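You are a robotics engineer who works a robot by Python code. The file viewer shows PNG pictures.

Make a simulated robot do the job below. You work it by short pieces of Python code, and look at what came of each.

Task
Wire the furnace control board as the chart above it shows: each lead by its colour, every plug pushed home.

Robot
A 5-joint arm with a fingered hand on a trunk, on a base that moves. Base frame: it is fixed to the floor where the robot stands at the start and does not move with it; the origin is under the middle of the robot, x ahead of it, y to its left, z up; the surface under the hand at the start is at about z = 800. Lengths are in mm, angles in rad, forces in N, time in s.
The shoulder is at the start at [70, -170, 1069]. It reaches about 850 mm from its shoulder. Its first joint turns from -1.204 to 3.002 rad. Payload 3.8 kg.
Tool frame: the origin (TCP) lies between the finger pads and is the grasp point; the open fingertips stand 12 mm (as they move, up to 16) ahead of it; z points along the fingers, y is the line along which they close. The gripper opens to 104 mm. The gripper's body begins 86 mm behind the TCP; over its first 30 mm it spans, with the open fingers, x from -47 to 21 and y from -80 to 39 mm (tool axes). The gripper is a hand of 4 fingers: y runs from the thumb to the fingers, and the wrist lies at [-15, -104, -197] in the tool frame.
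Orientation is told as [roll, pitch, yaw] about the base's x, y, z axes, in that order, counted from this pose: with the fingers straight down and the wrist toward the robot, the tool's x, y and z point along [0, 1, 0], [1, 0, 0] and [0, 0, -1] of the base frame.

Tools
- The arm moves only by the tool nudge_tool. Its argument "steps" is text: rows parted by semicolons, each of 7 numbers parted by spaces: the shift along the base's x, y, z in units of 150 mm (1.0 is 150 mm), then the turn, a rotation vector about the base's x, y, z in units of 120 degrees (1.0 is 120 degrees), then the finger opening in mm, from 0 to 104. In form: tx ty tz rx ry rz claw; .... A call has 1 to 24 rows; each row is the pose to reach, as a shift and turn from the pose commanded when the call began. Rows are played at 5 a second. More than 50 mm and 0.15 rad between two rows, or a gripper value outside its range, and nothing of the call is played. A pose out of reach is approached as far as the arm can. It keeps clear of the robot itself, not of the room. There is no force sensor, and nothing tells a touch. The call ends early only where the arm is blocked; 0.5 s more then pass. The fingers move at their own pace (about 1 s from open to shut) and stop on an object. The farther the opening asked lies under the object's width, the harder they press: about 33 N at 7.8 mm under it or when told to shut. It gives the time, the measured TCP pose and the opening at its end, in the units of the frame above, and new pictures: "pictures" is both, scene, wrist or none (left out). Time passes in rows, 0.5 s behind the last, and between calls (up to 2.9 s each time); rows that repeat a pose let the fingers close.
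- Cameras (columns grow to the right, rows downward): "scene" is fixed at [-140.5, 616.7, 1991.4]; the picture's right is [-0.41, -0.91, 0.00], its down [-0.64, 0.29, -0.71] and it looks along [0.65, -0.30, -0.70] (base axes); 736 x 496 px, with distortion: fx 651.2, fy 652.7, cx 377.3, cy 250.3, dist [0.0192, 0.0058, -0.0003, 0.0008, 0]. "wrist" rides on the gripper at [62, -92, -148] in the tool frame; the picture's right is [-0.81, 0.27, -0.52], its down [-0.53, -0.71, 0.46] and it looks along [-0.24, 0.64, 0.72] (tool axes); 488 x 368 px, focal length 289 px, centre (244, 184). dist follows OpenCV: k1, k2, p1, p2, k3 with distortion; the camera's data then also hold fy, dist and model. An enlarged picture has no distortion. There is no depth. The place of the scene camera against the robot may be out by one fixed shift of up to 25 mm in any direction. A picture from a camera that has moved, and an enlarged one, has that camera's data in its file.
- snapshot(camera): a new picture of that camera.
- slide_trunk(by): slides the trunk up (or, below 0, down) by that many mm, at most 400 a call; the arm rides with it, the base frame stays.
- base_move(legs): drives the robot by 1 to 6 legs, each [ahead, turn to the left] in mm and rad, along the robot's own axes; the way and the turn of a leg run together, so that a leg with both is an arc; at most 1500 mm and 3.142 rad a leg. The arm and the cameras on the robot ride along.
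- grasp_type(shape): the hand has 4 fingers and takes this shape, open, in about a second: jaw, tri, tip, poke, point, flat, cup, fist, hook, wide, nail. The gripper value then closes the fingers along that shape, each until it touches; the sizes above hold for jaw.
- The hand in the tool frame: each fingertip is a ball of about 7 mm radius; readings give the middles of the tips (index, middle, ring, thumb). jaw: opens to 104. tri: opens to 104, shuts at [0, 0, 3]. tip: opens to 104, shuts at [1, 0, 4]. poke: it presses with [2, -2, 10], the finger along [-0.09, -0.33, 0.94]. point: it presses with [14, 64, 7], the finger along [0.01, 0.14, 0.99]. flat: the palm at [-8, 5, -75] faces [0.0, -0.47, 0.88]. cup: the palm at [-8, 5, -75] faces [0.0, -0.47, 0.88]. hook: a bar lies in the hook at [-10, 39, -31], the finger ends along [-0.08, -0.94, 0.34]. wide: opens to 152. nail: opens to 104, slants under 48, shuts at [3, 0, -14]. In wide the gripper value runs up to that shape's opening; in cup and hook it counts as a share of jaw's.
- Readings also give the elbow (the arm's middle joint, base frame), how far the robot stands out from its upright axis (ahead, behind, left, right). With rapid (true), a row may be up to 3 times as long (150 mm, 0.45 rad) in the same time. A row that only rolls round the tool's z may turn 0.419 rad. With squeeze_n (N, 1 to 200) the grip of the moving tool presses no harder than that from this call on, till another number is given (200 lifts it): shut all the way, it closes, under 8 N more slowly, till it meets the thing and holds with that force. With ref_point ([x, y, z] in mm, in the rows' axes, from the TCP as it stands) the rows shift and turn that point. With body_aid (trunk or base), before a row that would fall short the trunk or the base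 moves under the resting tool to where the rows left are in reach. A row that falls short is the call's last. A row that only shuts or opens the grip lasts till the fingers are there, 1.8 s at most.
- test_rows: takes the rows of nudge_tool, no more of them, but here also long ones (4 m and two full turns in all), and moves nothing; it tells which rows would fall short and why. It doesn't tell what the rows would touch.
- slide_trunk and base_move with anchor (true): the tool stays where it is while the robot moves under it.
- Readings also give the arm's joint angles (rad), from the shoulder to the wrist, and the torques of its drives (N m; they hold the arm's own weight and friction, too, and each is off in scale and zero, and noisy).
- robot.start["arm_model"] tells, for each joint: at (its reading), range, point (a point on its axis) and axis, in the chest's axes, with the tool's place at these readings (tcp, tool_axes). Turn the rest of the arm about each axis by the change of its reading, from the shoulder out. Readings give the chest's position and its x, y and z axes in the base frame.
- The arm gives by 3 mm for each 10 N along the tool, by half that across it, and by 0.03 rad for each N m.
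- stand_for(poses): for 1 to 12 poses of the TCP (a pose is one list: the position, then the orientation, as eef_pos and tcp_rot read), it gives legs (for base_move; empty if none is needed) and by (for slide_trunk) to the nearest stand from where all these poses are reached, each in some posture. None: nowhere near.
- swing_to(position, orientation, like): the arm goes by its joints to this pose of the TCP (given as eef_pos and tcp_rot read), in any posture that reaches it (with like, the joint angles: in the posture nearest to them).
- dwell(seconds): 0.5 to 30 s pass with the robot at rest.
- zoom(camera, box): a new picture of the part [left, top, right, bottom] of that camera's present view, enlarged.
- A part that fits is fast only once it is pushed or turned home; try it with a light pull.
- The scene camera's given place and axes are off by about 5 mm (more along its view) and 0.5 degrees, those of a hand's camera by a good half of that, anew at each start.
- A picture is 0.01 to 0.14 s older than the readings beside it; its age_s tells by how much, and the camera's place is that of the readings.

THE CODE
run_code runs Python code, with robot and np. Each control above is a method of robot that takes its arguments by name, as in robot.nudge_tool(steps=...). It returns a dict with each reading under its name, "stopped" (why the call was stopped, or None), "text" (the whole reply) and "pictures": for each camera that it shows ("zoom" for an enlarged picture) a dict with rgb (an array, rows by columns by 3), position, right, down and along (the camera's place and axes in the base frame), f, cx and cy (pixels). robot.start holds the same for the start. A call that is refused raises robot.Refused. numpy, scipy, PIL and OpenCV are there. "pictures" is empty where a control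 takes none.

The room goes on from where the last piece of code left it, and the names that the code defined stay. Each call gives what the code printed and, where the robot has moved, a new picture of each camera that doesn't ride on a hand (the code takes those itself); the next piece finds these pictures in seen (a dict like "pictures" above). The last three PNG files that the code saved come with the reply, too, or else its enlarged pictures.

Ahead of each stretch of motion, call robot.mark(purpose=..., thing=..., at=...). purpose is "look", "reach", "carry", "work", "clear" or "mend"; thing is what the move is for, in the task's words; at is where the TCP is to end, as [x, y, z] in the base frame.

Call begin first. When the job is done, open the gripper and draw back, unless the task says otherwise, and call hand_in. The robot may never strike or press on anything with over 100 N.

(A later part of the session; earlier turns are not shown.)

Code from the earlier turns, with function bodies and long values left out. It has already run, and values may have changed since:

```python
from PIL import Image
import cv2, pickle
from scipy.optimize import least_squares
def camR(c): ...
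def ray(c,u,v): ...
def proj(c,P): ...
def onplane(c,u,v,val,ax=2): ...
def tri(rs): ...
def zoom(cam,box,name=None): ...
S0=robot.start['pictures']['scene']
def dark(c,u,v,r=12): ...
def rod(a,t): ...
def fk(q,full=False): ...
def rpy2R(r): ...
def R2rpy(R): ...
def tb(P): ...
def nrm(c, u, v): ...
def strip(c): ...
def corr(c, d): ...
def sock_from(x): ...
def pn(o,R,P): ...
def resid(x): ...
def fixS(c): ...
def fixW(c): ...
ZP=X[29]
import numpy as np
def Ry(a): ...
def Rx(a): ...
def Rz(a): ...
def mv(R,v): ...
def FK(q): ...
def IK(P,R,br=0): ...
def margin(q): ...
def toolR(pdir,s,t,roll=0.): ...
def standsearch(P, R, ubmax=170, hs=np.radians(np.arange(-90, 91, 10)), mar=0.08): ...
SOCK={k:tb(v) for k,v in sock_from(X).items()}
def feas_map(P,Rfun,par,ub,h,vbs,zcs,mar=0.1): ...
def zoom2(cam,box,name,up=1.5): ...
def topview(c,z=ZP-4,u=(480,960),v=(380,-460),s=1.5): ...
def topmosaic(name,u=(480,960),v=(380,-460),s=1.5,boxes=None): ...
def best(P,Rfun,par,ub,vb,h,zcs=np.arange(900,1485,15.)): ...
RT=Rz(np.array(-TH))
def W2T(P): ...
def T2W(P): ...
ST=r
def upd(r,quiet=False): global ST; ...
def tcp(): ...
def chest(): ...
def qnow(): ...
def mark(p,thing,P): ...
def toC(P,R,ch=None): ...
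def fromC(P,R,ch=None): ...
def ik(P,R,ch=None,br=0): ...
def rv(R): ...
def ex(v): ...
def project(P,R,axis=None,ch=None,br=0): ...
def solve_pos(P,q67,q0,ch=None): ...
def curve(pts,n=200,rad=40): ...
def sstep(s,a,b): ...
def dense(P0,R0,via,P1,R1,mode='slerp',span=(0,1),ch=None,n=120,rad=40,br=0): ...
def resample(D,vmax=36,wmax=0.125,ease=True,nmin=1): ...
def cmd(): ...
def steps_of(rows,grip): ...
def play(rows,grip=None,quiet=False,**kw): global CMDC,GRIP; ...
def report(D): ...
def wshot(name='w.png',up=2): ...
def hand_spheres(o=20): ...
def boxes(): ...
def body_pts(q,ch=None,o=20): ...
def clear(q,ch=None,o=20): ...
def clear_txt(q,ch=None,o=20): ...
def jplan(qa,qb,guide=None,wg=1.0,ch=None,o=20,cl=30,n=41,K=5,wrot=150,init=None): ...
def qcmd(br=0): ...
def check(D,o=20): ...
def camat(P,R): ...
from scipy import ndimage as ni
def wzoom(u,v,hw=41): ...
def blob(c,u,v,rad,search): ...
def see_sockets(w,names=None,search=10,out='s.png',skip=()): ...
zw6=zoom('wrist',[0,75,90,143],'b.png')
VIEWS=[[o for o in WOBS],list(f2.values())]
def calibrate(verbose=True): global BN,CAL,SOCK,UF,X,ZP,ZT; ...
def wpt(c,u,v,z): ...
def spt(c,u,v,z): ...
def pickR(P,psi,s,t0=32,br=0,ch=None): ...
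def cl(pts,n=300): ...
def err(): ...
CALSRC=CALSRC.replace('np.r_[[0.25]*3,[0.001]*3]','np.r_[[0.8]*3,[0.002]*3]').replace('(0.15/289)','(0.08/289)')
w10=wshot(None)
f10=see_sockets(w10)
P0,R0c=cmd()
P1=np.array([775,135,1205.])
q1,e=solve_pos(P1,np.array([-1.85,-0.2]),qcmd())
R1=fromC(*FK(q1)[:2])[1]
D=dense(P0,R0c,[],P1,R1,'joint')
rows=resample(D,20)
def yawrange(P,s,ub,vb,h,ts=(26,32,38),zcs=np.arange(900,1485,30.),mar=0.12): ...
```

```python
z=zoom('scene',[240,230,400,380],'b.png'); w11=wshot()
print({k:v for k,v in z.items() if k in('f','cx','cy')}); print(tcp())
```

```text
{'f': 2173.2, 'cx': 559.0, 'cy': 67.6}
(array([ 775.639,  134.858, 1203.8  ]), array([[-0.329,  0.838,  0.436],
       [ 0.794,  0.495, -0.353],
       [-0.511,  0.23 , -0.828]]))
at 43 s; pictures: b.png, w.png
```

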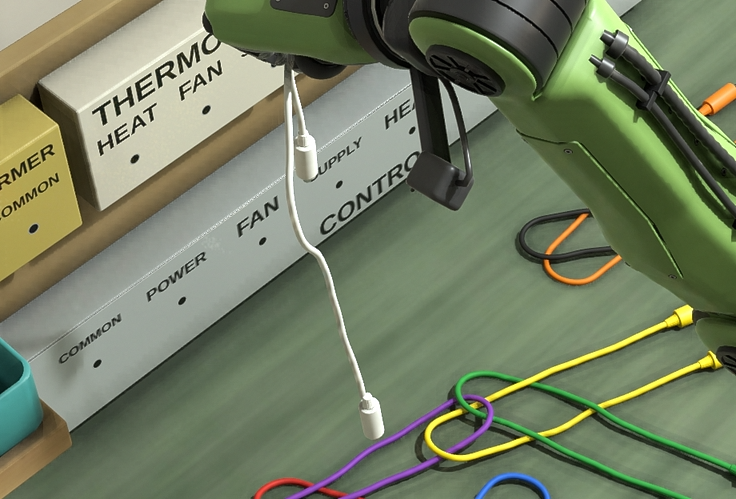

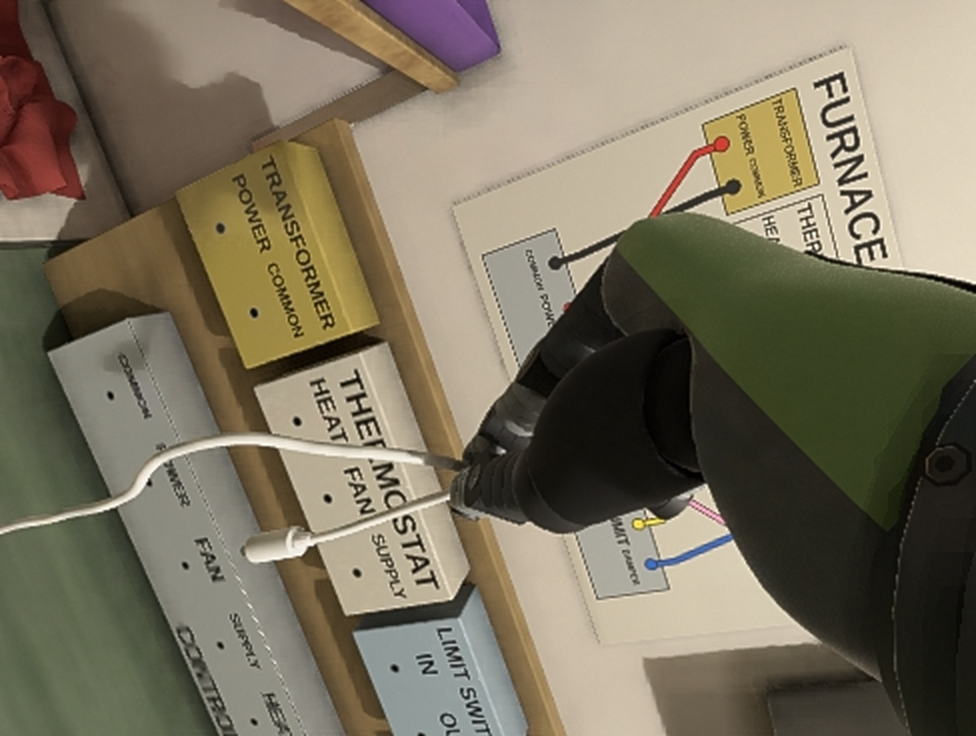

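```python
print('W2 tip',spt(z,375,440,878),'W1',W2T(tri([ray(fixS(z),308,172),ray(fixW(w11),126,274)])[0]))
f11=see_sockets(w11,out=None); VIEWS.append(list(f11.values()))
P0,R0c=cmd()
Q=np.array([745,45,836.]); RQ=project(Q,toolR(np.radians(-30),-1,np.radians(32))); print(RQ,ik(Q,RQ)[0],np.degrees(np.arctan2(-RQ[1,0],-RQ[0,0])))
D=dense(P0,R0c,[[868,-22,1165],[835,5,1020],[822,20,925]],Q,RQ,'joint',rad=35); check(D,5); rows=resample(D,28); print(len(rows))
print(robot.test_rows(steps=steps_of(rows,0))['text'])
```

```text
W2 tip [748.574 129.29  878.   ] W1 [ 801.726  114.955 1073.496]
tPOWER off mm [-1.2   1.15] size mm [5.3 6.8] dist 376
tCOMMON off mm [-1.34  1.24] size mm [5.3 6.8] dist 384
hHEAT off mm [-1.25  1.48] size mm [5.4 6.8] dist 394
hFAN off mm [-1.21  1.69] size mm [5.4 6.8] dist 402
hSUPPLY off mm [-1.26  1.91] size mm [5.3 6.8] dist 410
IN off mm [-1.1   2.15] size mm [5.  6.6] dist 421
cCOMMON off mm [-1.96  1.58] size mm [4.7 6.8] dist 437
cFAN off mm [-1.88  2.03] size mm [4.6 6.6] dist 456
cSUPPLY off mm [-1.84  2.38] size mm [4.5 6.6] dist 466
cHEAT off mm [-1.73  2.69] size mm [4.5 6.6] dist 476
[[-0.591  0.596  0.544]
 [ 0.466  0.802 -0.373]
 [-0.658  0.033 -0.752]] [-0.263  0.461  1.623 -0.458 -0.386] -38.275187493053984
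bad 0 min margin [0.889 0.818 0.159 0.157 2.616] max jump 0.015
clear {'table': (26, 1), 'dev': (63, 0)}
path [(774, 134, 1205), (817, 62, 1186), (860, -11, 1160), (847, -5, 1074), (830, 10, 986), (802, 26, 903), (745, 45, 836)]
21
every row is in reach
fingertips at the last pose, as now bent (base frame): [[675.0, 333.0, 831.0], [639.0, 332.0, 885.0], [646.0, 327.0, 902.0], [672.0, 321.0, 832.0]]
at 48 s; pictures: scene, 147_zoom.png, 148_zoom.png, 149_zoom.png
```

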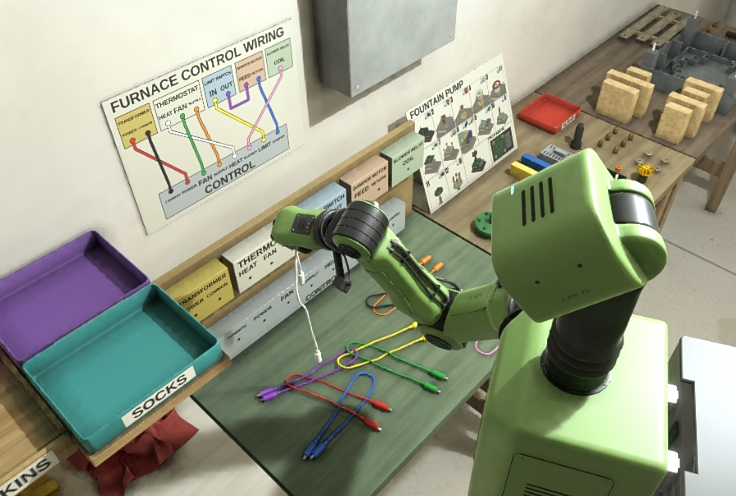

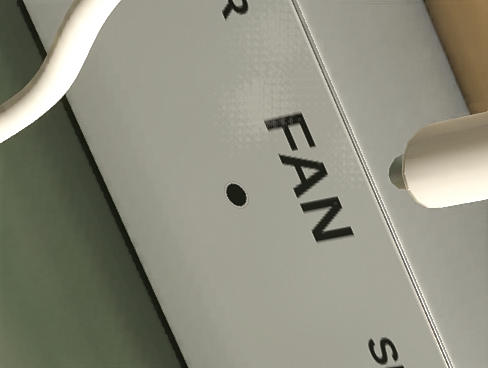

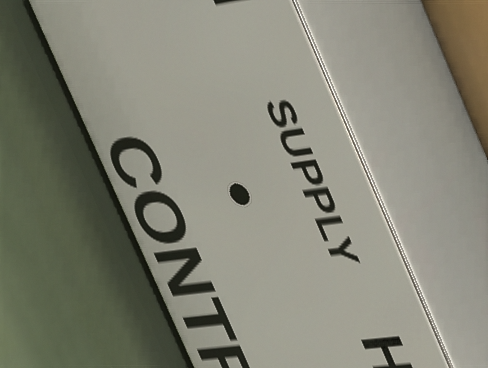

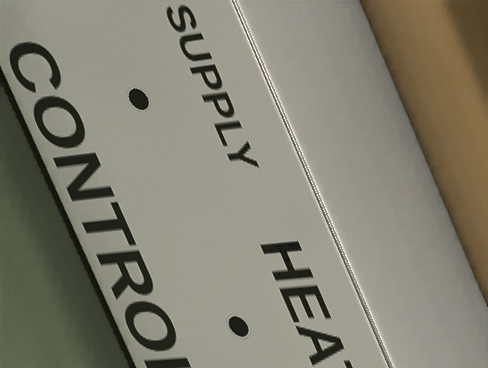

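```python
mark('carry','white lead',Q)
play(rows,0)
w12=wshot(); zoom('scene',[270,270,430,400],'b.png');
```

```text
t 52.9 stopped: None | tcp [744.773  46.223 835.6  ] open 0.1 | q [-0.262  0.459  1.62  -0.456 -0.391] | chest [ 180.246  196.59  1378.9  ] h 25.62
   meas-cmd [-0.227  1.223 -0.4  ] [-0.004 -0.001  0.001]
at 53 s; pictures: scene, w.png, b.png
```

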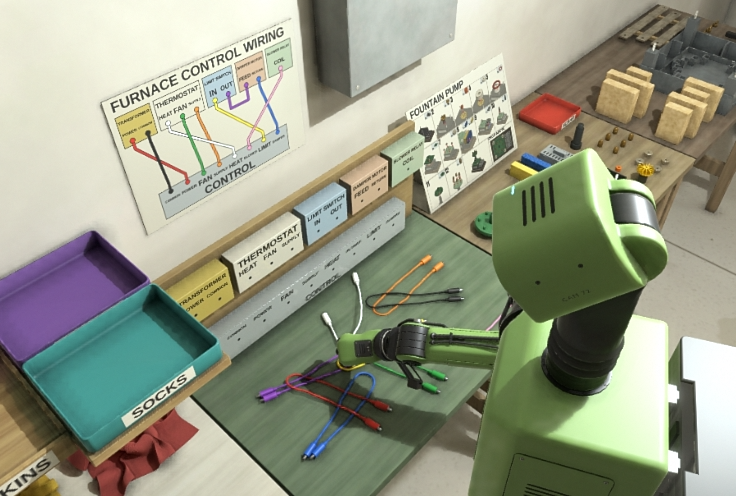

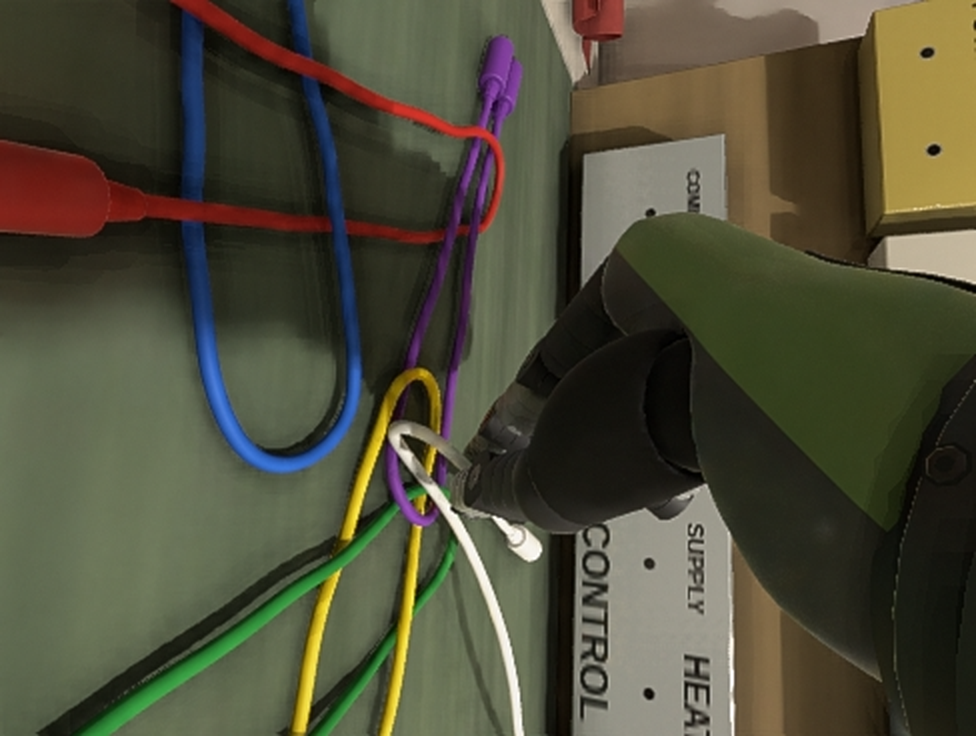

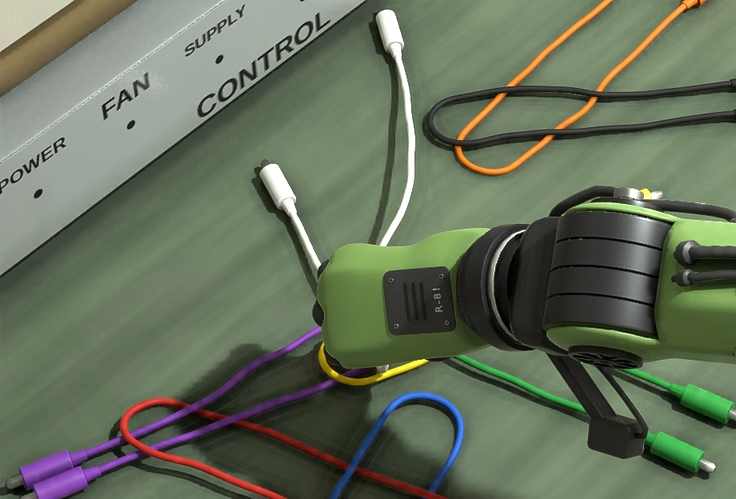

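```python
z=zoom('scene',[270,270,430,400])
for uv in [(384,14),(395,48),(268,170),(287,202)]: print(spt(z,*uv,807.5))
P0,R0c=cmd()
Q=np.array([700,45,830.]); RQ=project(Q,R0c)
D=dense(P0,R0c,[],Q,RQ); check(D,5); rows=resample(D,14)
mark('carry','white lead',Q)
play(rows,0)
mark('clear','white lead',Q+[0,0,90])
Q2=Q+[-8,5,90]; R2_=project(Q2,RQ)
rows=[cmd()]*2+resample(dense(*cmd(),[],Q2,R2_),26)
play(rows,28,squeeze_n=200)
print(ST['fingertips'])
w12=wshot(); _=topmosaic('top.png')
```

```text
[ 927.337 -142.925  807.5  ]
[ 900.849 -126.321  807.5  ]
[886.415  -0.042 807.5  ]
[859.493   9.442 807.5  ]
bad 0 min margin [0.771 0.862 0.799 1.549 2.615] max jump 0.001
clear {'table': (20, 1)}
path [(745, 45, 835), (737, 45, 835), (730, 45, 834), (722, 45, 833), (715, 45, 832), (707, 45, 831), (700, 45, 830)]
t 54.4 stopped: None | tcp [701.653  44.817 828.5  ] open 0.1 | q [-0.38   0.468  1.709 -0.44  -0.358] | chest [ 180.638  196.752 1378.9  ] h 25.62
   meas-cmd [ 1.653 -0.183 -1.5  ] [ 0.003 -0.002  0.001]
t 56.8 stopped: None | tcp [692.956  50.475 921.2  ] open 27.9 | q [-0.475  0.653  2.061 -0.714 -0.168] | chest [ 180.561  196.567 1378.9  ] h 25.62
   meas-cmd [0.956 0.475 1.2  ] [ 0.001 -0.001  0.001]
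[[0.0, 21.8, 4.5], [-7.6, -3.3, -48.3], [-25.7, -7.0, -55.0], [-0.3, -22.6, 3.2]]
at 57 s; pictures: scene, w.png, top.png
```

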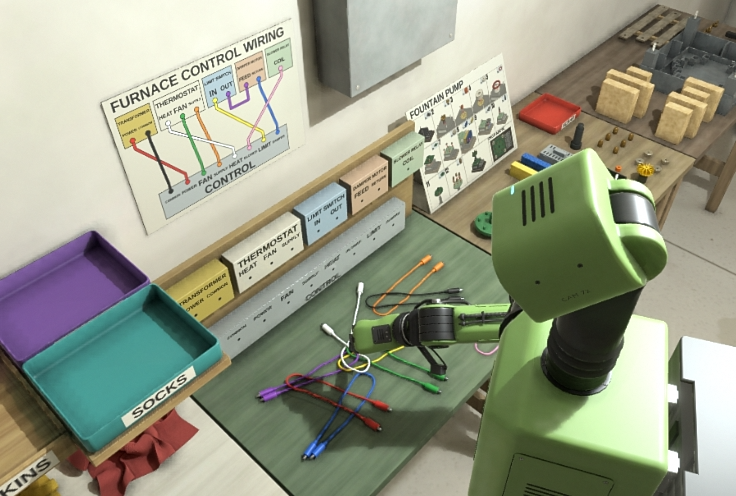

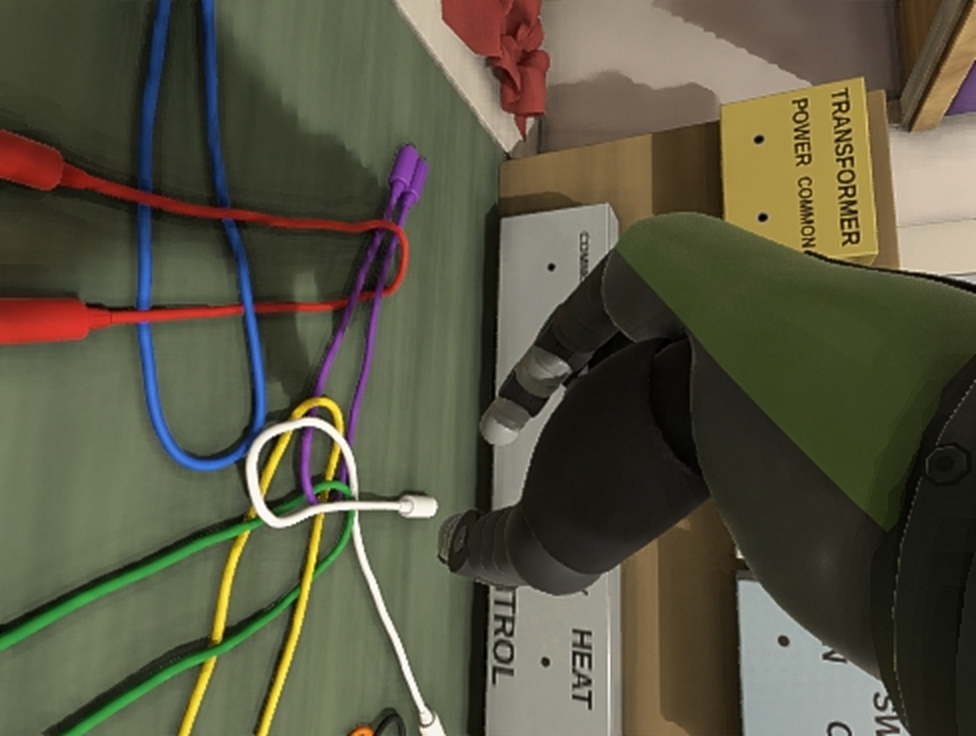

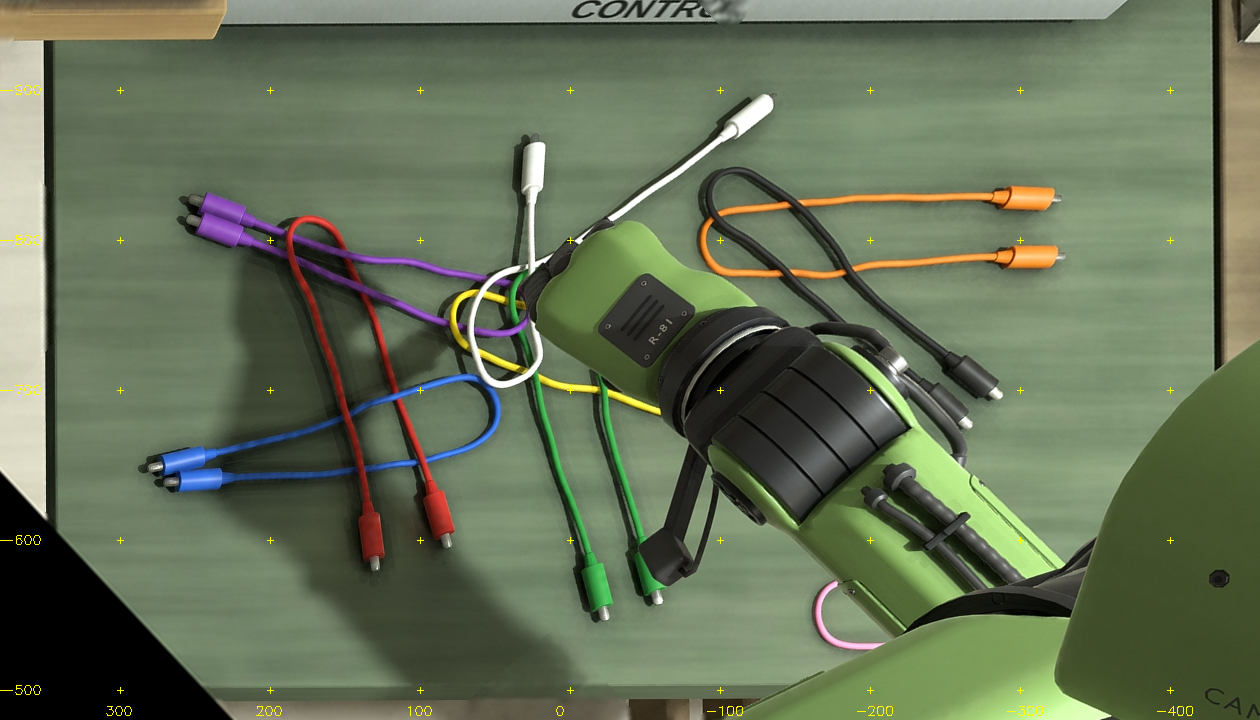

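```python
src4=r'''
DIM=dict(Rb=7.0,Lb=28.,Lp=11.,Lr=9.,Rp=3.0,r1=4.2,r2=2.7)
def tcam(c,kind):
    """camera in the table frame: position, rotation, f, cx, cy"""
    d=fixS(c) if kind=='s' else fixW(c)
    return dict(o=W2T(d['position']),R=camR(d)@RT.T,f=c['f'],cx=c['cx'],cy=c['cy'],rgb=c.get('rgb'),kind=kind)
def tp(c,P):
    q=(np.asarray(P)-c['o'])@c['R'].T; return q[...,:2]/q[...,2:]*c['f']+[c['cx'],c['cy']]
def tray(c,u,v):
    d=c['R'].T@np.array([(u-c['cx'])/c['f'],(v-c['cy'])/c['f'],1]); return c['o'],d/np.linalg.norm(d)
def tplane(c,u,v,val,ax=2):
    o,d=tray(c,u,v); return o+d*(val-o[ax])/d[ax]
def pdir(yaw,pit): return np.array([np.cos(yaw)*np.cos(pit),np.sin(yaw)*np.cos(pit),np.sin(pit)])
def contour(c,F,d,D=None):
    """outline points of a plug (front face centre F, direction d): 3D point, a point just inside, part id"""
    D=D or DIM; v=c['o']-F; s0=v@d; e1=v-s0*d; dist=np.linalg.norm(e1); e1/=dist; e2=np.cross(d,e1); pts=[];ins=[];ids=[]
    def limb(sa,ra,sb,rb,n,pid):
        for sg in (1,-1):
            for x in np.linspace(0,1,n):
                s=sa+(sb-sa)*x;r=ra+(rb-ra)*x; k=(rb-ra)/(sb-sa); cs=np.clip((r+k*(s0-s))/dist,-.9,.9)
                n_=e1*cs+sg*e2*np.sqrt(1-cs*cs); pts.append(F+d*s+r*n_); ins.append(F+d*s+(r-.5)*n_); ids.append(pid)
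    def arc(s,r,sign,n,pid,amax=62):
        side=-1 if (s0-s)*sign>0 else 1
        for a in np.radians(np.linspace(-amax,amax,n)):
            n_=side*e1*np.cos(a)+e2*np.sin(a); pts.append(F+d*s+r*n_); ins.append(F+d*(s-sign*.5)+(r-.4)*n_); ids.append(pid)
    limb(-D['Lb']+1.5,D['Rb'],-1.5,D['Rb'],16,0)
    arc(-0.15,D['Rb']-0.15,1,15,1); arc(-D['Lb']+0.15,D['Rb']-0.15,-1,15,2)
    limb(-D['Lb']-D['Lr']+1,D['r2']+0.15,-D['Lb']-1,D['r1']-0.15,5,3)
    limb(1,D['Rp'],D['Lp']-2.5,D['Rp'],6,4); arc(D['Lp'],1.7,1,3,5,40)
    return np.array(pts),np.array(ins),np.array(ids)
def hulls(c,F,d,D=None):
    D=D or DIM; e1=np.cross(d,[0.3,0.2,1]);e1/=np.linalg.norm(e1);e2=np.cross(d,e1); a=np.linspace(0,2*np.pi,48,endpoint=False)[:,None]
    ring=lambda s,r:F+d*s+r*(np.cos(a)*e1+np.sin(a)*e2)
    H=lambda *r:cv2.convexHull(tp(c,np.concatenate(r)).astype(np.float32))
    return [H(ring(0,D['Rb']),ring(-D['Lb'],D['Rb'])),H(ring(-D['Lb'],D['r1']),ring(-D['Lb']-D['Lr'],D['r2'])),H(ring(0,D['Rp']),ring(D['Lp']-1.8,D['Rp']),ring(D['Lp'],1.7))]
HUE=dict(red=(200,35,30),green=(35,135,55),blue=(40,105,220),yellow=(205,180,35),orange=(240,120,30),purple=(140,55,185),pink=(245,150,205),white=(235,232,222),black=(45,45,48))
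def plugness(rgb,col):
    a=rgb.astype(np.float32)+6
    if col=='white': return cv2.GaussianBlur(a.min(2)/200,(0,0),0.7)
    if col=='black': return cv2.GaussianBlur(1-a[...,1]/120,(0,0),0.7)
    h=np.array(HUE[col],float)+6; h=h-h.mean(); h/=np.linalg.norm(h)
    return cv2.GaussianBlur(((a@h.astype(np.float32))/(a.sum(2)+60)*3).astype(np.float32),(0,0),0.7)
def edges(c,F,d,col,rng_mm,D=None,parts=(0,1,2,3)):
    pts,ins,ids=contour(c,F,d,D); p=tp(c,pts); n=p-tp(c,ins); H=hulls(c,F,d,D)
    for i in range(len(p)):
        if ids[i] in(1,2,5):
            j=i+1 if i+1<len(p) and ids[i+1]==ids[i] else i; k=i-1 if ids[i-1]==ids[i] else i; t=p[j]-p[k]; m=np.array([t[1],-t[0]]); n[i]=m if m@n[i]>0 else -m
    n/=np.linalg.norm(n,axis=1)[:,None]+1e-9
    if 'L' not in c or c.get('col')!=col: c['L']=plugness(c['rgb'],col); c['col']=col; c['G']=cv2.GaussianBlur(c['rgb'].astype(np.float32),(0,0),0.8)
    sc=c['f']/np.linalg.norm(F-c['o']); ts=np.arange(-rng_mm*sc-1.5,rng_mm*sc+1.6,0.5); out=[]; Hh,Ww=c['L'].shape
    for i in range(len(p)):
        if ids[i] not in parts: continue
        own={0:0,1:0,2:0,3:1,4:2,5:2}[ids[i]]
        if any(cv2.pointPolygonTest(H[j],(float(p[i,0]),float(p[i,1])),True)>-0.5*sc for j in range(3) if j!=own): continue
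        xy=p[i]+ts[:,None]*n[i]
        if xy.min()<1 or xy[:,0].max()>Ww-2 or xy[:,1].max()>Hh-2: continue
        if any(cv2.pointPolygonTest(np.array(m,np.float32),(float(p[i,0]),float(p[i,1])),False)>0 for m in c.get('excl',[])): continue
        if ids[i]<4:
            L=ni.map_coordinates(c['L'],[xy[:,1],xy[:,0]],order=1); g=-(L[4:]-L[:-4]); thr=0.07
        else:
            L=np.stack([ni.map_coordinates(c['G'][...,k],[xy[:,1],xy[:,0]],order=1) for k in range(3)],1); g=np.linalg.norm(L[4:]-L[:-4],axis=1)/(L[2:-2].mean(1)+30); thr=0.12
        j=g.argmax()
        if g[j]<thr or j==0 or j==len(g)-1: continue
        lo,hi=max(j-3,0),min(j+4,len(g)); w=np.maximum(g[lo:hi]-0.5*g[j],0); t=(ts[2:-2][lo:hi]*w).sum()/w.sum()
        out.append((i,p[i]+t*n[i],n[i].copy()))
    return out,sc
def fitplug(cams,F,yaw,pit,col,prior=None,rngs=(3,2,1,0.6),parts=(0,1,2,3),free=(),verbose=True):
    x=np.r_[F,yaw,pit,[DIM[k] for k in free]]
    for rg in rngs:
        D=dict(DIM); D.update(zip(free,x[5:])); E=[edges(c,x[:3],pdir(*x[3:5]),col,rg,D,c.get('parts',parts)) for c in cams]
        def f(y):
            D=dict(DIM); D.update(zip(free,y[5:])); r=[]
            for c,(e,sc) in zip(cams,E):
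                if e:
                    p=tp(c,contour(c,y[:3],pdir(*y[3:5]),D)[0]); r.append(np.array([(p[i]-q)@n for i,q,n in e])/(0.25*sc if c['kind']=='s' else 0.15*sc))
                for s,uv,sg in c.get('clicks',[]): r.append((tp(c,y[:3]+s*pdir(*y[3:5]))-uv)/sg)
            r=np.concatenate(r) if r else np.zeros(0); r=np.sign(r)*np.sqrt(2*np.log1p(r*r/2))
            return np.r_[r,prior(y[:3],pdir(*y[3:5])) if prior else [],(y-x)*1e-3]
        s=least_squares(f,x,x_scale=np.r_[1,1,1,.03,.03,[1]*len(free)]); x=s.x
    D=dict(DIM); D.update(zip(free,x[5:])); sd=np.sqrt(np.diag(np.linalg.inv(s.jac.T@s.jac)))
    for c,(e,sc) in zip(cams,E): c['e']=e
    if verbose: print('F',x[:3],'yaw,pitch',np.degrees(x[3:5]).round(1),x[5:],'sd',sd[:3].round(2),np.degrees(sd[3:5]).round(1),'n',[len(e) for e,_ in E],'rms',round(float(np.sqrt(np.mean(s.fun**2))),2))
    return x[:3],pdir(*x[3:5]),D
def overlay(c,F,d,D=None,size=240,up=2,marks=(),centre=None):
    m=tp(c,F-8*d if centre is None else centre); im=cv2.getRectSubPix(c['rgb'],(size,size),(float(m[0]),float(m[1]))); im=cv2.resize(im,None,fx=up,fy=up,interpolation=cv2.INTER_CUBIC)
    T=lambda p:tuple(int(x) for x in np.round(((np.asarray(p)-m+(size-1)/2+0.5)*up-0.5)*16))
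    for p in tp(c,contour(c,F,d,D)[0]): cv2.circle(im,T(p),20,(0,255,255),-1,cv2.LINE_AA,4)
    for i,q,n in c.get('e',[]): cv2.circle(im,T(q),12,(255,255,0),-1,cv2.LINE_AA,4)
    for P in marks: cv2.circle(im,T(tp(c,P)),40,(255,0,255),1,cv2.LINE_AA,4)
    return im
def szoom(P,hw=61):
    u,v=proj(fixS(S0),T2W(P)); hh=int(round(hw*496/736)); u=int(np.clip(round(u),hw,736-hw));v=int(np.clip(round(v),hh,496-hh))
    return tcam(zoom('scene',[u-hw,v-hh,u+hw,v+hh]),'s')
def flat(F,d): return np.array([(F[2]-14*d[2]-ZP)/0.1,d[2]/0.01])
def tableplug(C,yawdeg,col,name='a.png',free=(),prior=flat,**kw):
    C=np.r_[C[:2],ZP]; d=pdir(np.radians(yawdeg),0); c=szoom(C)
    F,d,D=fitplug([c],C+14*d,np.radians(yawdeg),0,col,prior,rngs=(5,3,2,1,0.7),free=free,**kw); im=overlay(c,F,d,D,160,3)
    if name: Image.fromarray(im).save(name)
    return F,d,im
'''
open('fit.py','w').write(src4); exec(src4)
ims=[]
for C,y,col in [((603,133),184,'red'),((620,88),195,'red'),((570,-17),195,'green'),((828,-305),-92,'orange'),((788,-305),-90,'orange'),((848,25),-5,'white')]:
    F,d,im=tableplug(C,y,col,None,free=('Rb','Lb')); ims.append(im)
Image.fromarray(np.vstack([np.hstack(ims[:3]),np.hstack(ims[3:])])).save('a.png')
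```

```text
F [588.011 131.189 807.627] yaw,pitch [187.7   0. ] [ 6.241 28.126] sd [0.11 0.12 0.17] [0.4 0.6] n [52] rms 0.31
F [603.007  84.092 807.624] yaw,pitch [196.2   0. ] [ 6.206 28.186] sd [0.1  0.13 0.17] [0.4 0.6] n [52] rms 0.39
F [554.937 -20.837 807.621] yaw,pitch [194.6  -0. ] [ 6.193 28.127] sd [0.11 0.14 0.17] [0.4 0.6] n [52] rms 0.47
F [ 826.832 -316.989  807.615] yaw,pitch [-91.9  -0. ] [ 6.503 27.699] sd [0.14 0.17 0.17] [0.5 0.6] n [49] rms 0.4
F [ 788.535 -319.431  807.615] yaw,pitch [-89.5  -0. ] [ 6.479 27.754] sd [0.14 0.17 0.17] [0.5 0.6] n [49] rms 0.38
F [861.073  24.477 807.624] yaw,pitch [-3.4  0. ] [ 6.502 27.824] sd [0.15 0.12 0.17] [0.4 0.6] n [51] rms 0.19
at 57 s; pictures: a.png
```

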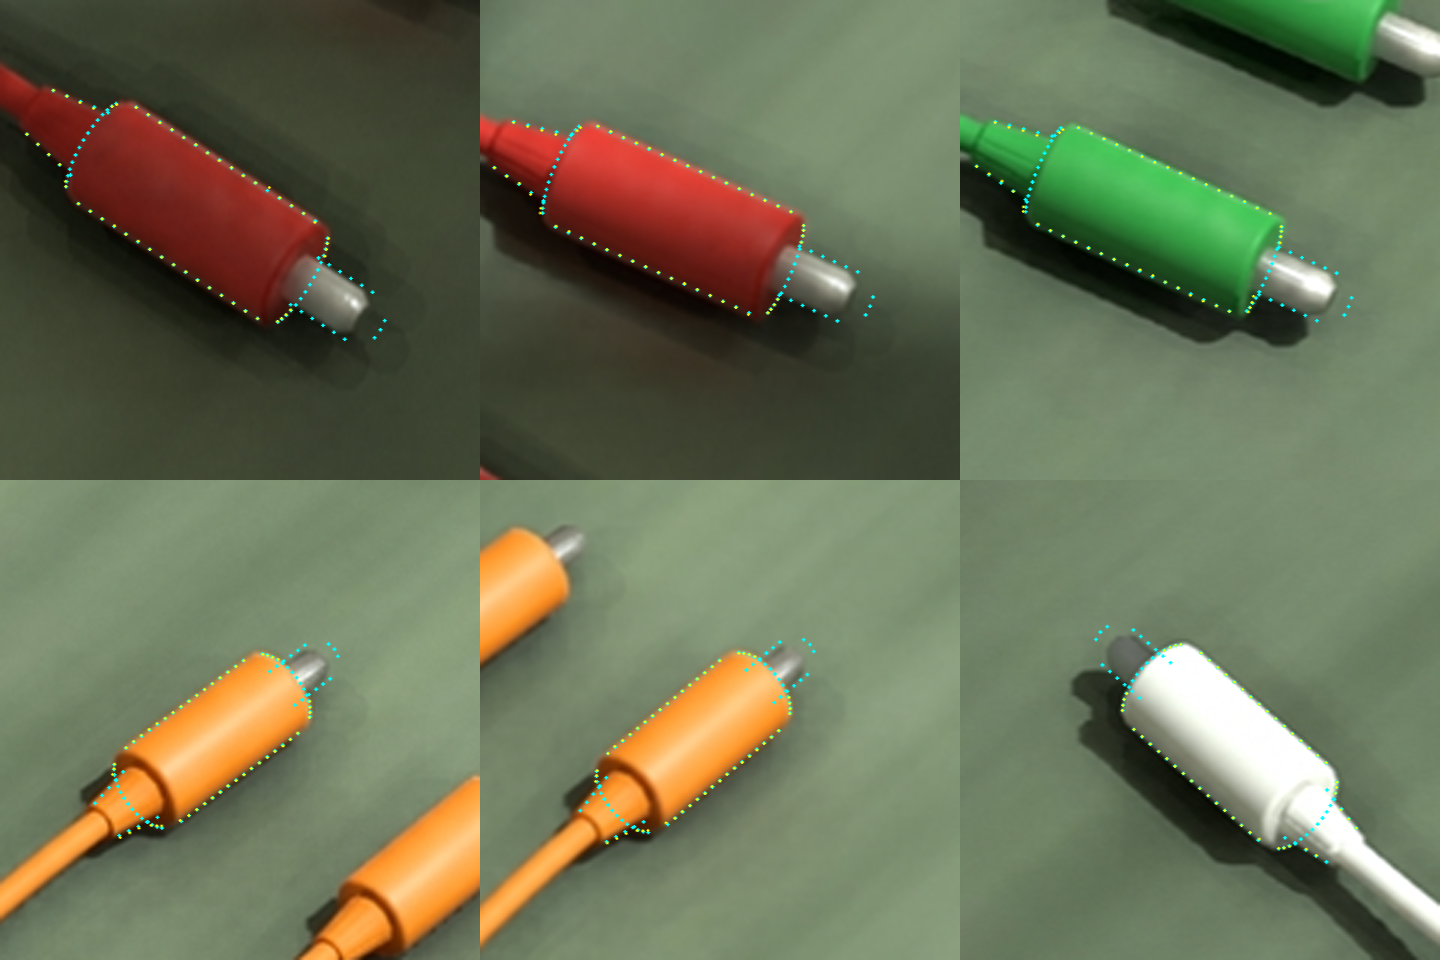

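```python
DIM.update(Rb=6.45,Lb=28,Lp=9,Rp=2.75,r1=3.9,r2=2.5)
for C,y,col in [((620,88),195,'red'),((570,-17),195,'green')]:
    F,d,im=tableplug(C,y,col,None,free=('Rb','Lp','Rp','r1','r2'),parts=(0,1,2,3,4,5))
c=tcam(zw6,'w'); F,d,D_=fitplug([c],np.array([692,258,ZP]),np.radians(94),0,'blue',flat,rngs=(6,3,2,1,.6),free=('Rb','Lb','Lp','Rp','r1','r2'),parts=(0,1,2,3,4,5))
Image.fromarray(overlay(c,F,d,D_,360,2,centre=F-14*d)).save('a.png')
src5=r'''
TIPC=np.array([0.3,0,4.3])   # middle between the fingertips, tool frame
def mkch(ub,vb,h,zc): return (np.array([ub,vb,zc],float),Rz(np.array(float(h))))
def here():
    c,Rc=chest(); return c[0],c[1],float(np.arctan2(Rc[1,0],Rc[0,0])),c[2]
def sols(G,Rfun,par,ub,vb,h,zcs,mar=0.08,o=28):
    """G: where the fingertips' middle is to be. -> rows (zc,par,br,margin,q...)"""
    R=Rfun(par); P=G-R@TIPC; Rc=Rz(np.array(-h))@R; out=[]
    Pc=mv(Rz(np.array(-h)),P[None]-np.c_[np.full(len(zcs),ub),np.full(len(zcs),vb),zcs][:,None,:])
    for br in (0,1):
        q,e,ok=IK(Pc,Rc[None],br); mg=margin(q); ok=ok&(mg>mar)
        m=ok[:,1:]&ok[:,:-1]&(e[:,1:]*e[:,:-1]<=0)
        for i,j in zip(*np.nonzero(m)):
            f=e[i,j]/(e[i,j]-e[i,j+1]+1e-12); qq=q[i,j]+(q[i,j+1]-q[i,j])*f
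            c=clear(qq,mkch(ub,vb,h,zcs[i]),o)
            if c[2:].min()>1 and c[11:].min()>6: out.append(np.r_[zcs[i],np.degrees(par[j]+(par[j+1]-par[j])*f),br,mg[i,j],qq])
    return np.array(out).reshape(-1,9)
def picksols(G,yaw,s,ub,vb,h,zcs=np.arange(880,1481,10.),tr=(24,44)):
    return sols(G,lambda t:toolR(yaw,s,t),np.radians(np.arange(tr[0],tr[1]+.1,1.)),ub,vb,h,zcs)
def inssols(k,s,t,ub,vb,h,zcs,g=17):
    return sols(SOCK[k]-BN*(g+3),lambda r:toolR(0,s,np.radians(t),r),np.radians(np.arange(-120,121,3.)),ub,vb,h,np.atleast_1d(zcs).astype(float),o=13)
def show(S,n=8):
    for a in S[np.unique(np.linspace(0,len(S)-1,min(n,len(S))).astype(int))] if len(S) else []: print('   zc %.0f par %.1f br %d mar %.2f'%tuple(a[:4]),a[4:].round(2))
'''
open('sol.py','w').write(src5); exec(src5)
F,d,im=tableplug((603,133),187,'red',None); G=F-17*d; yaw=np.arctan2(d[1],d[0])
ub,vb,h,zc=here()
for dh in (0,10,20,30):
    print('dh',dh); show(picksols(G,yaw,1,ub,vb,h+np.radians(dh)))
for zc_ in (950,1050,1150,1250): print('ins'); show(inssols('cPOWER',1,32,ub,vb,h,zc_))
```

```text
F [602.999  84.171 807.629] yaw,pitch [196.   0.] [6.216 8.314 2.737 4.157 2.65 ] sd [0.09 0.11 0.17] [0.4 0.6] n [65] rms 0.37
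F [554.867 -20.721 807.619] yaw,pitch [194.4  -0. ] [6.197 8.441 2.714 4.025 2.641] sd [0.09 0.12 0.17] [0.4 0.6] n [64] rms 0.48
F [689.018 259.604 807.554] yaw,pitch [94.4 -0.3] [ 6.406 28.141  8.287  2.766  3.895  2.693] sd [0.08 0.06 0.17] [0.3 0.6] n [65] rms 0.41
F [588.097 131.113 807.631] yaw,pitch [187.9   0. ] [] sd [0.09 0.13 0.17] [0.4 0.6] n [54] rms 0.71
dh 0
   zc 880 par 30.8 br 1 mar 0.20 [-0.35  2.37  1.83  1.27  1.91]
   zc 900 par 32.1 br 1 mar 0.21 [-0.4   2.36  1.83  1.25  1.88]
   zc 930 par 33.2 br 1 mar 0.22 [-0.48  2.35  1.84  1.2   1.83]
   zc 960 par 33.2 br 1 mar 0.22 [-0.56  2.34  1.85  1.14  1.78]
   zc 980 par 32.6 br 1 mar 0.23 [-0.6   2.34  1.85  1.09  1.74]
   zc 1010 par 30.9 br 1 mar 0.24 [-0.67  2.33  1.87  1.01  1.68]
   zc 1040 par 28.1 br 1 mar 0.24 [-0.72  2.32  1.89  0.91  1.6 ]
   zc 1070 par 24.1 br 1 mar 0.26 [-0.78  2.31  1.92  0.79  1.52]
dh 10
   zc 1110 par 43.4 br 1 mar 0.16 [-1.    2.12  1.66  1.09  1.61]
   zc 1120 par 41.5 br 1 mar 0.15 [-1.01  2.12  1.68  1.05  1.58]
   zc 1130 par 39.4 br 1 mar 0.14 [-1.02  2.12  1.69  1.    1.54]
   zc 1140 par 37.3 br 1 mar 0.13 [-1.03  2.11  1.7   0.95  1.51]
   zc 1150 par 35.0 br 1 mar 0.13 [-1.04  2.1   1.72  0.9   1.48]
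   zc 1160 par 32.5 br 1 mar 0.12 [-1.04  2.1   1.74  0.84  1.44]
   zc 1170 par 29.9 br 1 mar 0.12 [-1.05  2.09  1.76  0.78  1.4 ]
dh 20
dh 30
ins
   zc 950 par 79.7 br 1 mar 0.26 [-0.55  2.29  1.56  0.46 -1.29]
ins
   zc 1050 par 68.7 br 1 mar 0.18 [-0.77  2.37  1.58  0.26 -1.35]
ins
   zc 1150 par 29.3 br 0 mar 0.16 [ 0.65  0.38  1.53 -1.83  2.15]
ins
   zc 1250 par 30.5 br 0 mar 0.44 [ 0.52  0.35  1.38 -1.56  2.21]
at 57 s; pictures: a.png
```

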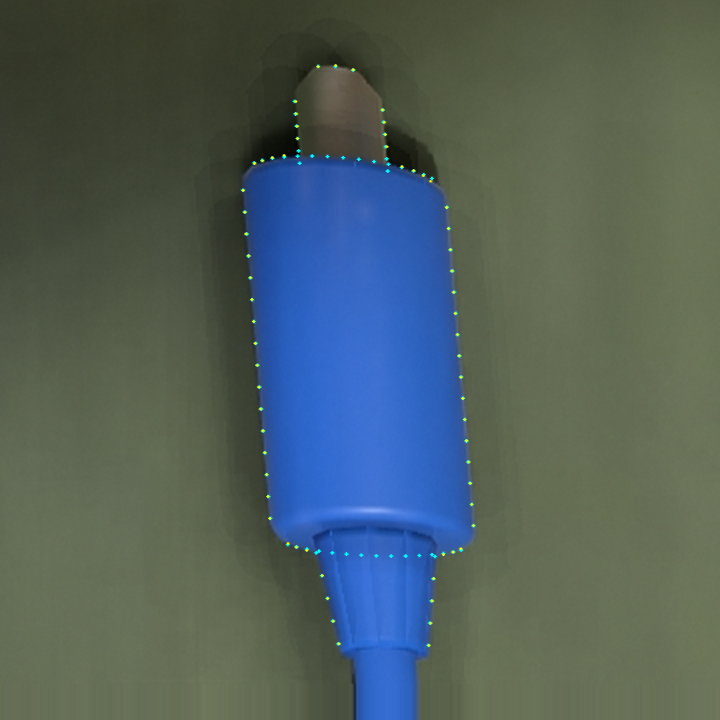

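```python
DIM.update(Rb=6.4,Lb=28,Lp=8.3,Rp=2.75,r1=3.9,r2=2.65)
for zc_ in (1000,1030,1060,1090,1120): show(inssols('cPOWER',1,30,ub,vb,h,zc_))
ZC=1030.
ch1=mkch(ub,vb,h,ZC)
def pose_for(G,yaw,s,t0,br,ch=None):
    t=np.radians(t0)
    for it in range(30):
        f=lambda t:ik(G-toolR(yaw,s,t)@TIPC,toolR(yaw,s,t),ch,br)[1]
        e=f(t)
        if abs(e)<1e-6: break
        t-=np.clip(e/((f(t+1e-4)-e)/1e-4),-0.1,0.1)
    R=toolR(yaw,s,t); return G-R@TIPC,R,float(np.degrees(t))
Pg,Rg,t=pose_for(G,yaw,1,29,1,ch1); print(t,ik(Pg,Rg,ch1,1))
Pa=Pg+[0,0,45]; Ra=project(Pa,Rg,ch=ch1,br=1); qa=ik(Pa,Ra,ch1,1)[0]; print(qa,rv(Ra@Rg.T))
D=jplan(qcmd(),qa,wg=0.2,o=28,cl=50); check(D,28); rows=resample(D,42,0.135); print(len(rows))
print(np.array([d[2] for d in D[::16]]).round(2))
print(robot.test_rows(steps=steps_of(rows[:24],28))['text'])
print(body_pts(qa,ch1)[0][-5:])
```

```text
zc 1000 par 73.5 br 1 mar 0.22 [-0.66  2.33  1.55  0.41 -1.35]
   zc 1030 par 70.2 br 1 mar 0.20 [-0.73  2.36  1.55  0.35 -1.37]
   zc 1060 par 66.7 br 1 mar 0.17 [-0.8   2.39  1.55  0.29 -1.37]
   zc 1090 par 63.1 br 1 mar 0.14 [-0.87  2.43  1.55  0.23 -1.38]
29.132430222927542 (array([-0.707,  2.327,  1.882,  0.944,  1.63 ]), np.float64(-1.200177778217049e-10), np.True_)
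[-0.613  2.339  1.858  1.08   1.701] [0.008 0.042 0.023]
bad 0 min margin [0.364 0.227 0.364 0.927 1.301] max jump 0.019
clear {}
path [(692, 49, 920), (676, 59, 962), (670, 84, 999), (664, 111, 1035), (651, 127, 1087), (631, 134, 1143), (607, 133, 1205)]
14
[[-0.47  0.64  2.06 -0.72 -0.18]
 [-0.59  0.85  2.12 -0.55  0.08]
 [-0.69  1.11  2.15 -0.39  0.36]
 [-0.76  1.4   2.14 -0.22  0.65]
 [-0.79  1.65  2.09 -0.03  0.9 ]
 [-0.78  1.83  2.03  0.19  1.1 ]
 [-0.77  1.98  1.97  0.41  1.26]
 [-0.74  2.1   1.92  0.61  1.4 ]
 [-0.7   2.2   1.89  0.79  1.51]
 [-0.66  2.27  1.87  0.95  1.61]]
every row is in reach
fingertips at the last pose, as now bent (base frame): [[497.0, 374.0, 1202.0], [539.0, 370.0, 1241.0], [557.0, 376.0, 1238.0], [521.0, 336.0, 1202.0]]
[[ 738.27    47.214 1014.964]
 [ 648.993   37.769 1021.773]
 [ 566.59   -77.074 1205.946]
 [ 652.549  -15.154 1110.573]
 [ 441.712   -1.515 1118.023]]
at 57 s; pictures: scene
```

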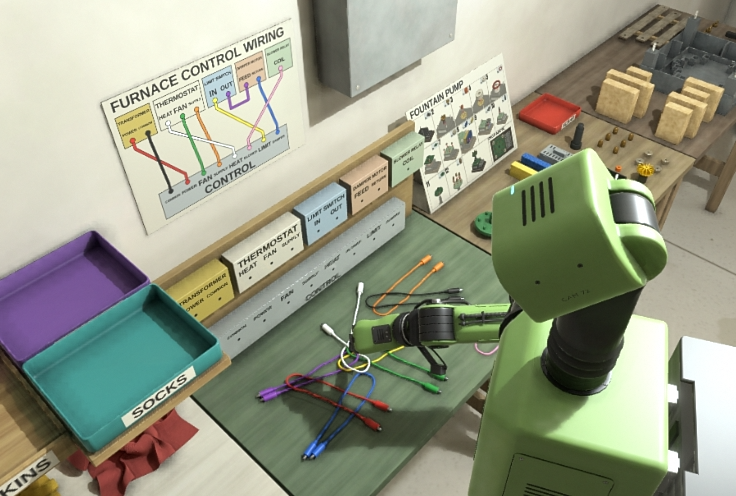

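```python
mark('reach','red lead plug',Pg)
play(rows,28)
def trunk(zc):
    by=zc-chest()[0][2]
    while abs(by)>0.5:
        b=float(np.clip(by,-400,400)); r=upd(robot.slide_trunk(by=b)); by-=b
        if r['stopped']: print(r['text']); return False
    return True
trunk(ZC); print(err(),ST['fingertips'])
w13=wshot()
```

```text
t 60.2 stopped: None | tcp [ 605.509  134.644 1205.7  ] open 27.9 | q [-0.611  2.342  1.861  1.084  1.703] | chest [ 180.657  198.368 1378.5  ] h 25.62
   meas-cmd [-1.748  0.828  0.623] [-0.005  0.005  0.005]
t 64.7 stopped: None | tcp [606.178 134.691 857.3  ] open 27.9 | q [-0.611  2.34   1.861  1.084  1.703] | chest [ 180.737  197.252 1031.2  ] h 25.62
(array([-1.19 ,  2.017, -0.564]), array([-0.   ,  0.004,  0.004])) [[0.0, 21.8, 4.5], [-7.6, -3.3, -48.3], [-25.7, -7.0, -55.0], [-0.3, -22.6, 3.2]]
at 65 s; pictures: scene, w.png
```

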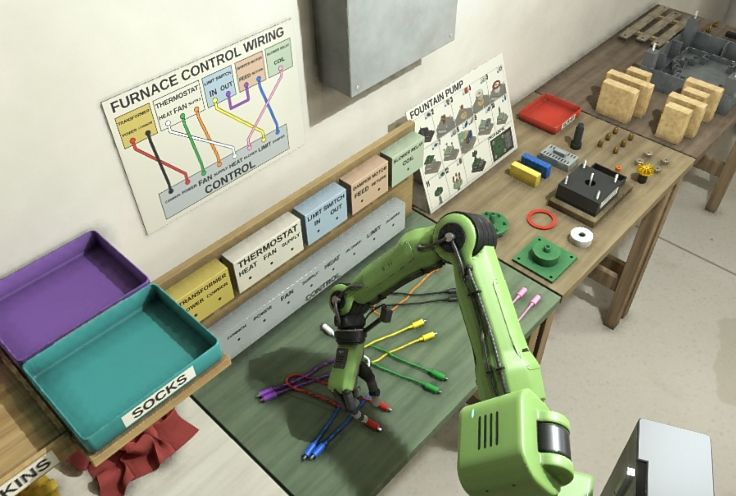

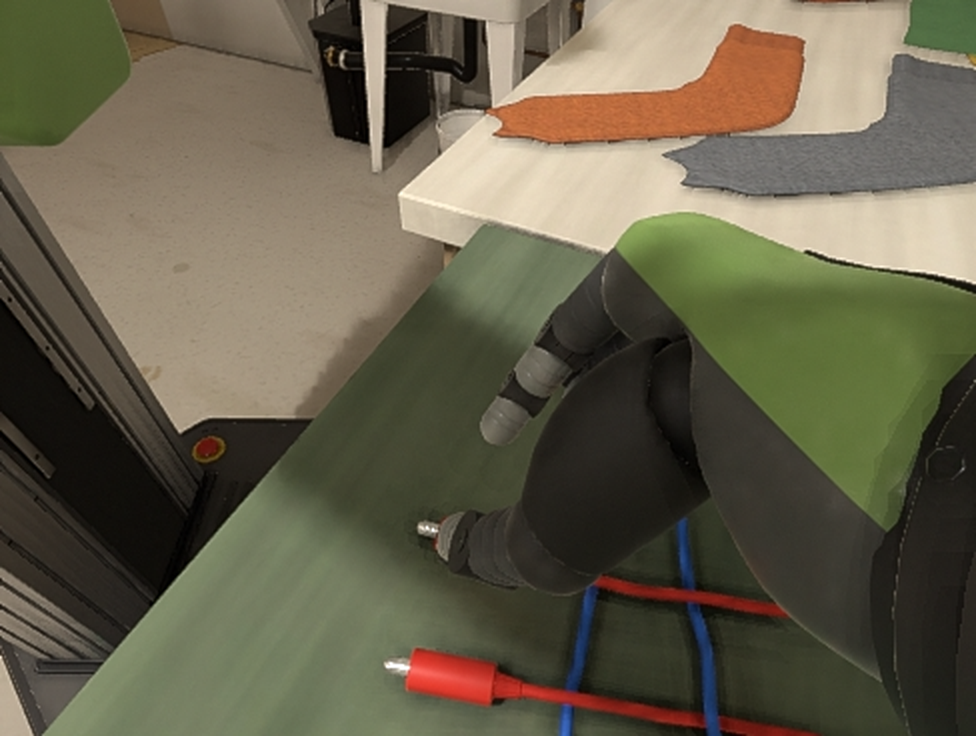

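```python
def wcam(P,hw=41):
    w=tcam(wshot(None),'w'); u,v=tp(w,P); return tcam(wzoom(u,v,hw),'w')
F1=np.array([603.0,84.1,ZP]);d1=pdir(np.radians(196.1),0)
c=wcam(F1-14*d1,55); Fw,dw,_=fitplug([c],F1,np.radians(196),0,'red',flat,rngs=(5,3,2,1,.6),parts=(0,1,2,3,4,5))
cs=szoom(F1); Fs,ds,_=fitplug([cs],F1,np.radians(196),0,'red',flat)
Fb,db,_=fitplug([c,cs],F1,np.radians(196),0,'red',None,parts=(0,1,2,3,4,5))
Image.fromarray(np.hstack([overlay(c,Fw,dw,size=300),overlay(cs,Fs,ds,size=300)])).save('a.png')
c2=wcam(F); Image.fromarray(overlay(c2,F,d,size=300)).save('b.png')
```

```text
F [602.678  84.511 807.607] yaw,pitch [196.2   0.1] [] sd [0.04 0.05 0.16] [0.2 0.5] n [62] rms 0.75
F [603.273  84.091 807.613] yaw,pitch [196.3  -0. ] [] sd [0.11 0.15 0.17] [0.6 0.6] n [35] rms 0.69
F [602.8    84.434 808.084] yaw,pitch [196.1  -0.4] [] sd [0.04 0.03 0.09] [0.1 0.4] n [62, 47] rms 0.8
at 65 s; pictures: a.png, b.png
```

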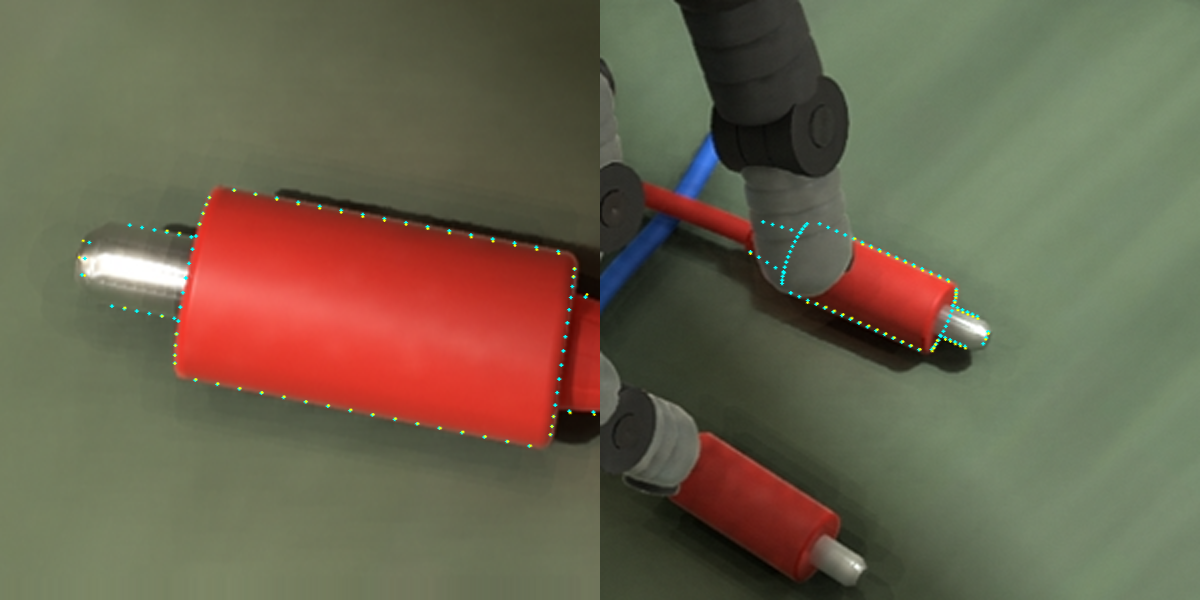

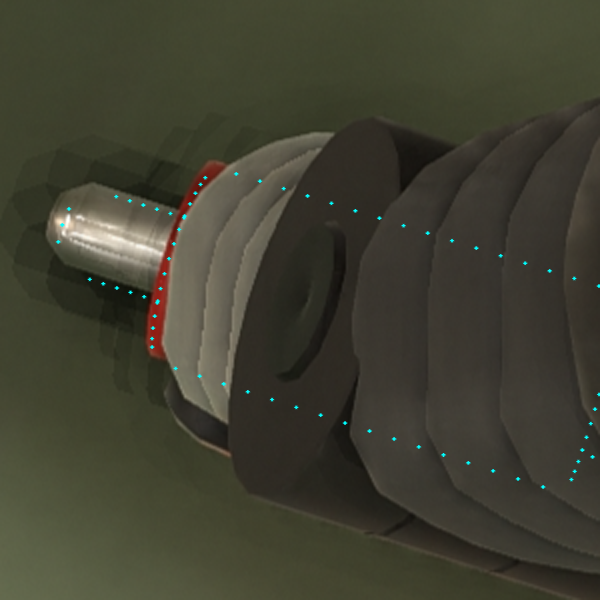

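```python
BR=1
G=F-17*d; G[2]=807.6
Pg,Rg,t=pose_for(G,yaw,1,29,BR); print(t)
D=dense(*cmd(),[],Pg,Rg,br=BR); rows=resample(D,13)
n=len(rows); play(rows+[rows[-1]]*5,[28]*(n+1)+[0]*4,squeeze_n=200)
print(ST['fingertips'],ST['joint torques']); P,R=tcp(); print([P+R@np.array(f) for f in ST['fingertips']])
w14=wshot(); c=wcam(G+5*d); Image.fromarray(c['rgb']).resize((976,736),Image.LANCZOS).save('a.png'); cs=szoom(G); Image.fromarray(cs['rgb']).save('b.png')
```

```text
29.31129874975182
t 67.2 stopped: None | tcp [606.586 134.631 811.9  ] open 7.3 | q [-0.707  2.33   1.885  0.946  1.632] | chest [ 180.622  196.975 1031.1  ] h 25.61
   meas-cmd [-0.695  0.864  0.697] [-0.001  0.002  0.001]
[[1.9, 8.9, 4.0], [-8.2, -3.5, -50.0], [-24.5, -6.7, -56.6], [2.2, -11.9, 2.6]] [10.11, 9.12, -1.47, -1.21, -0.15, -0.17, -0.12]
[array([601.77 , 142.943, 809.342]), array([638.483, 135.584, 851.411]), array([656.197, 134.821, 849.147]), array([605.065, 122.403, 810.73 ])]
at 67 s; pictures: scene, w.png, a.png, b.png
```

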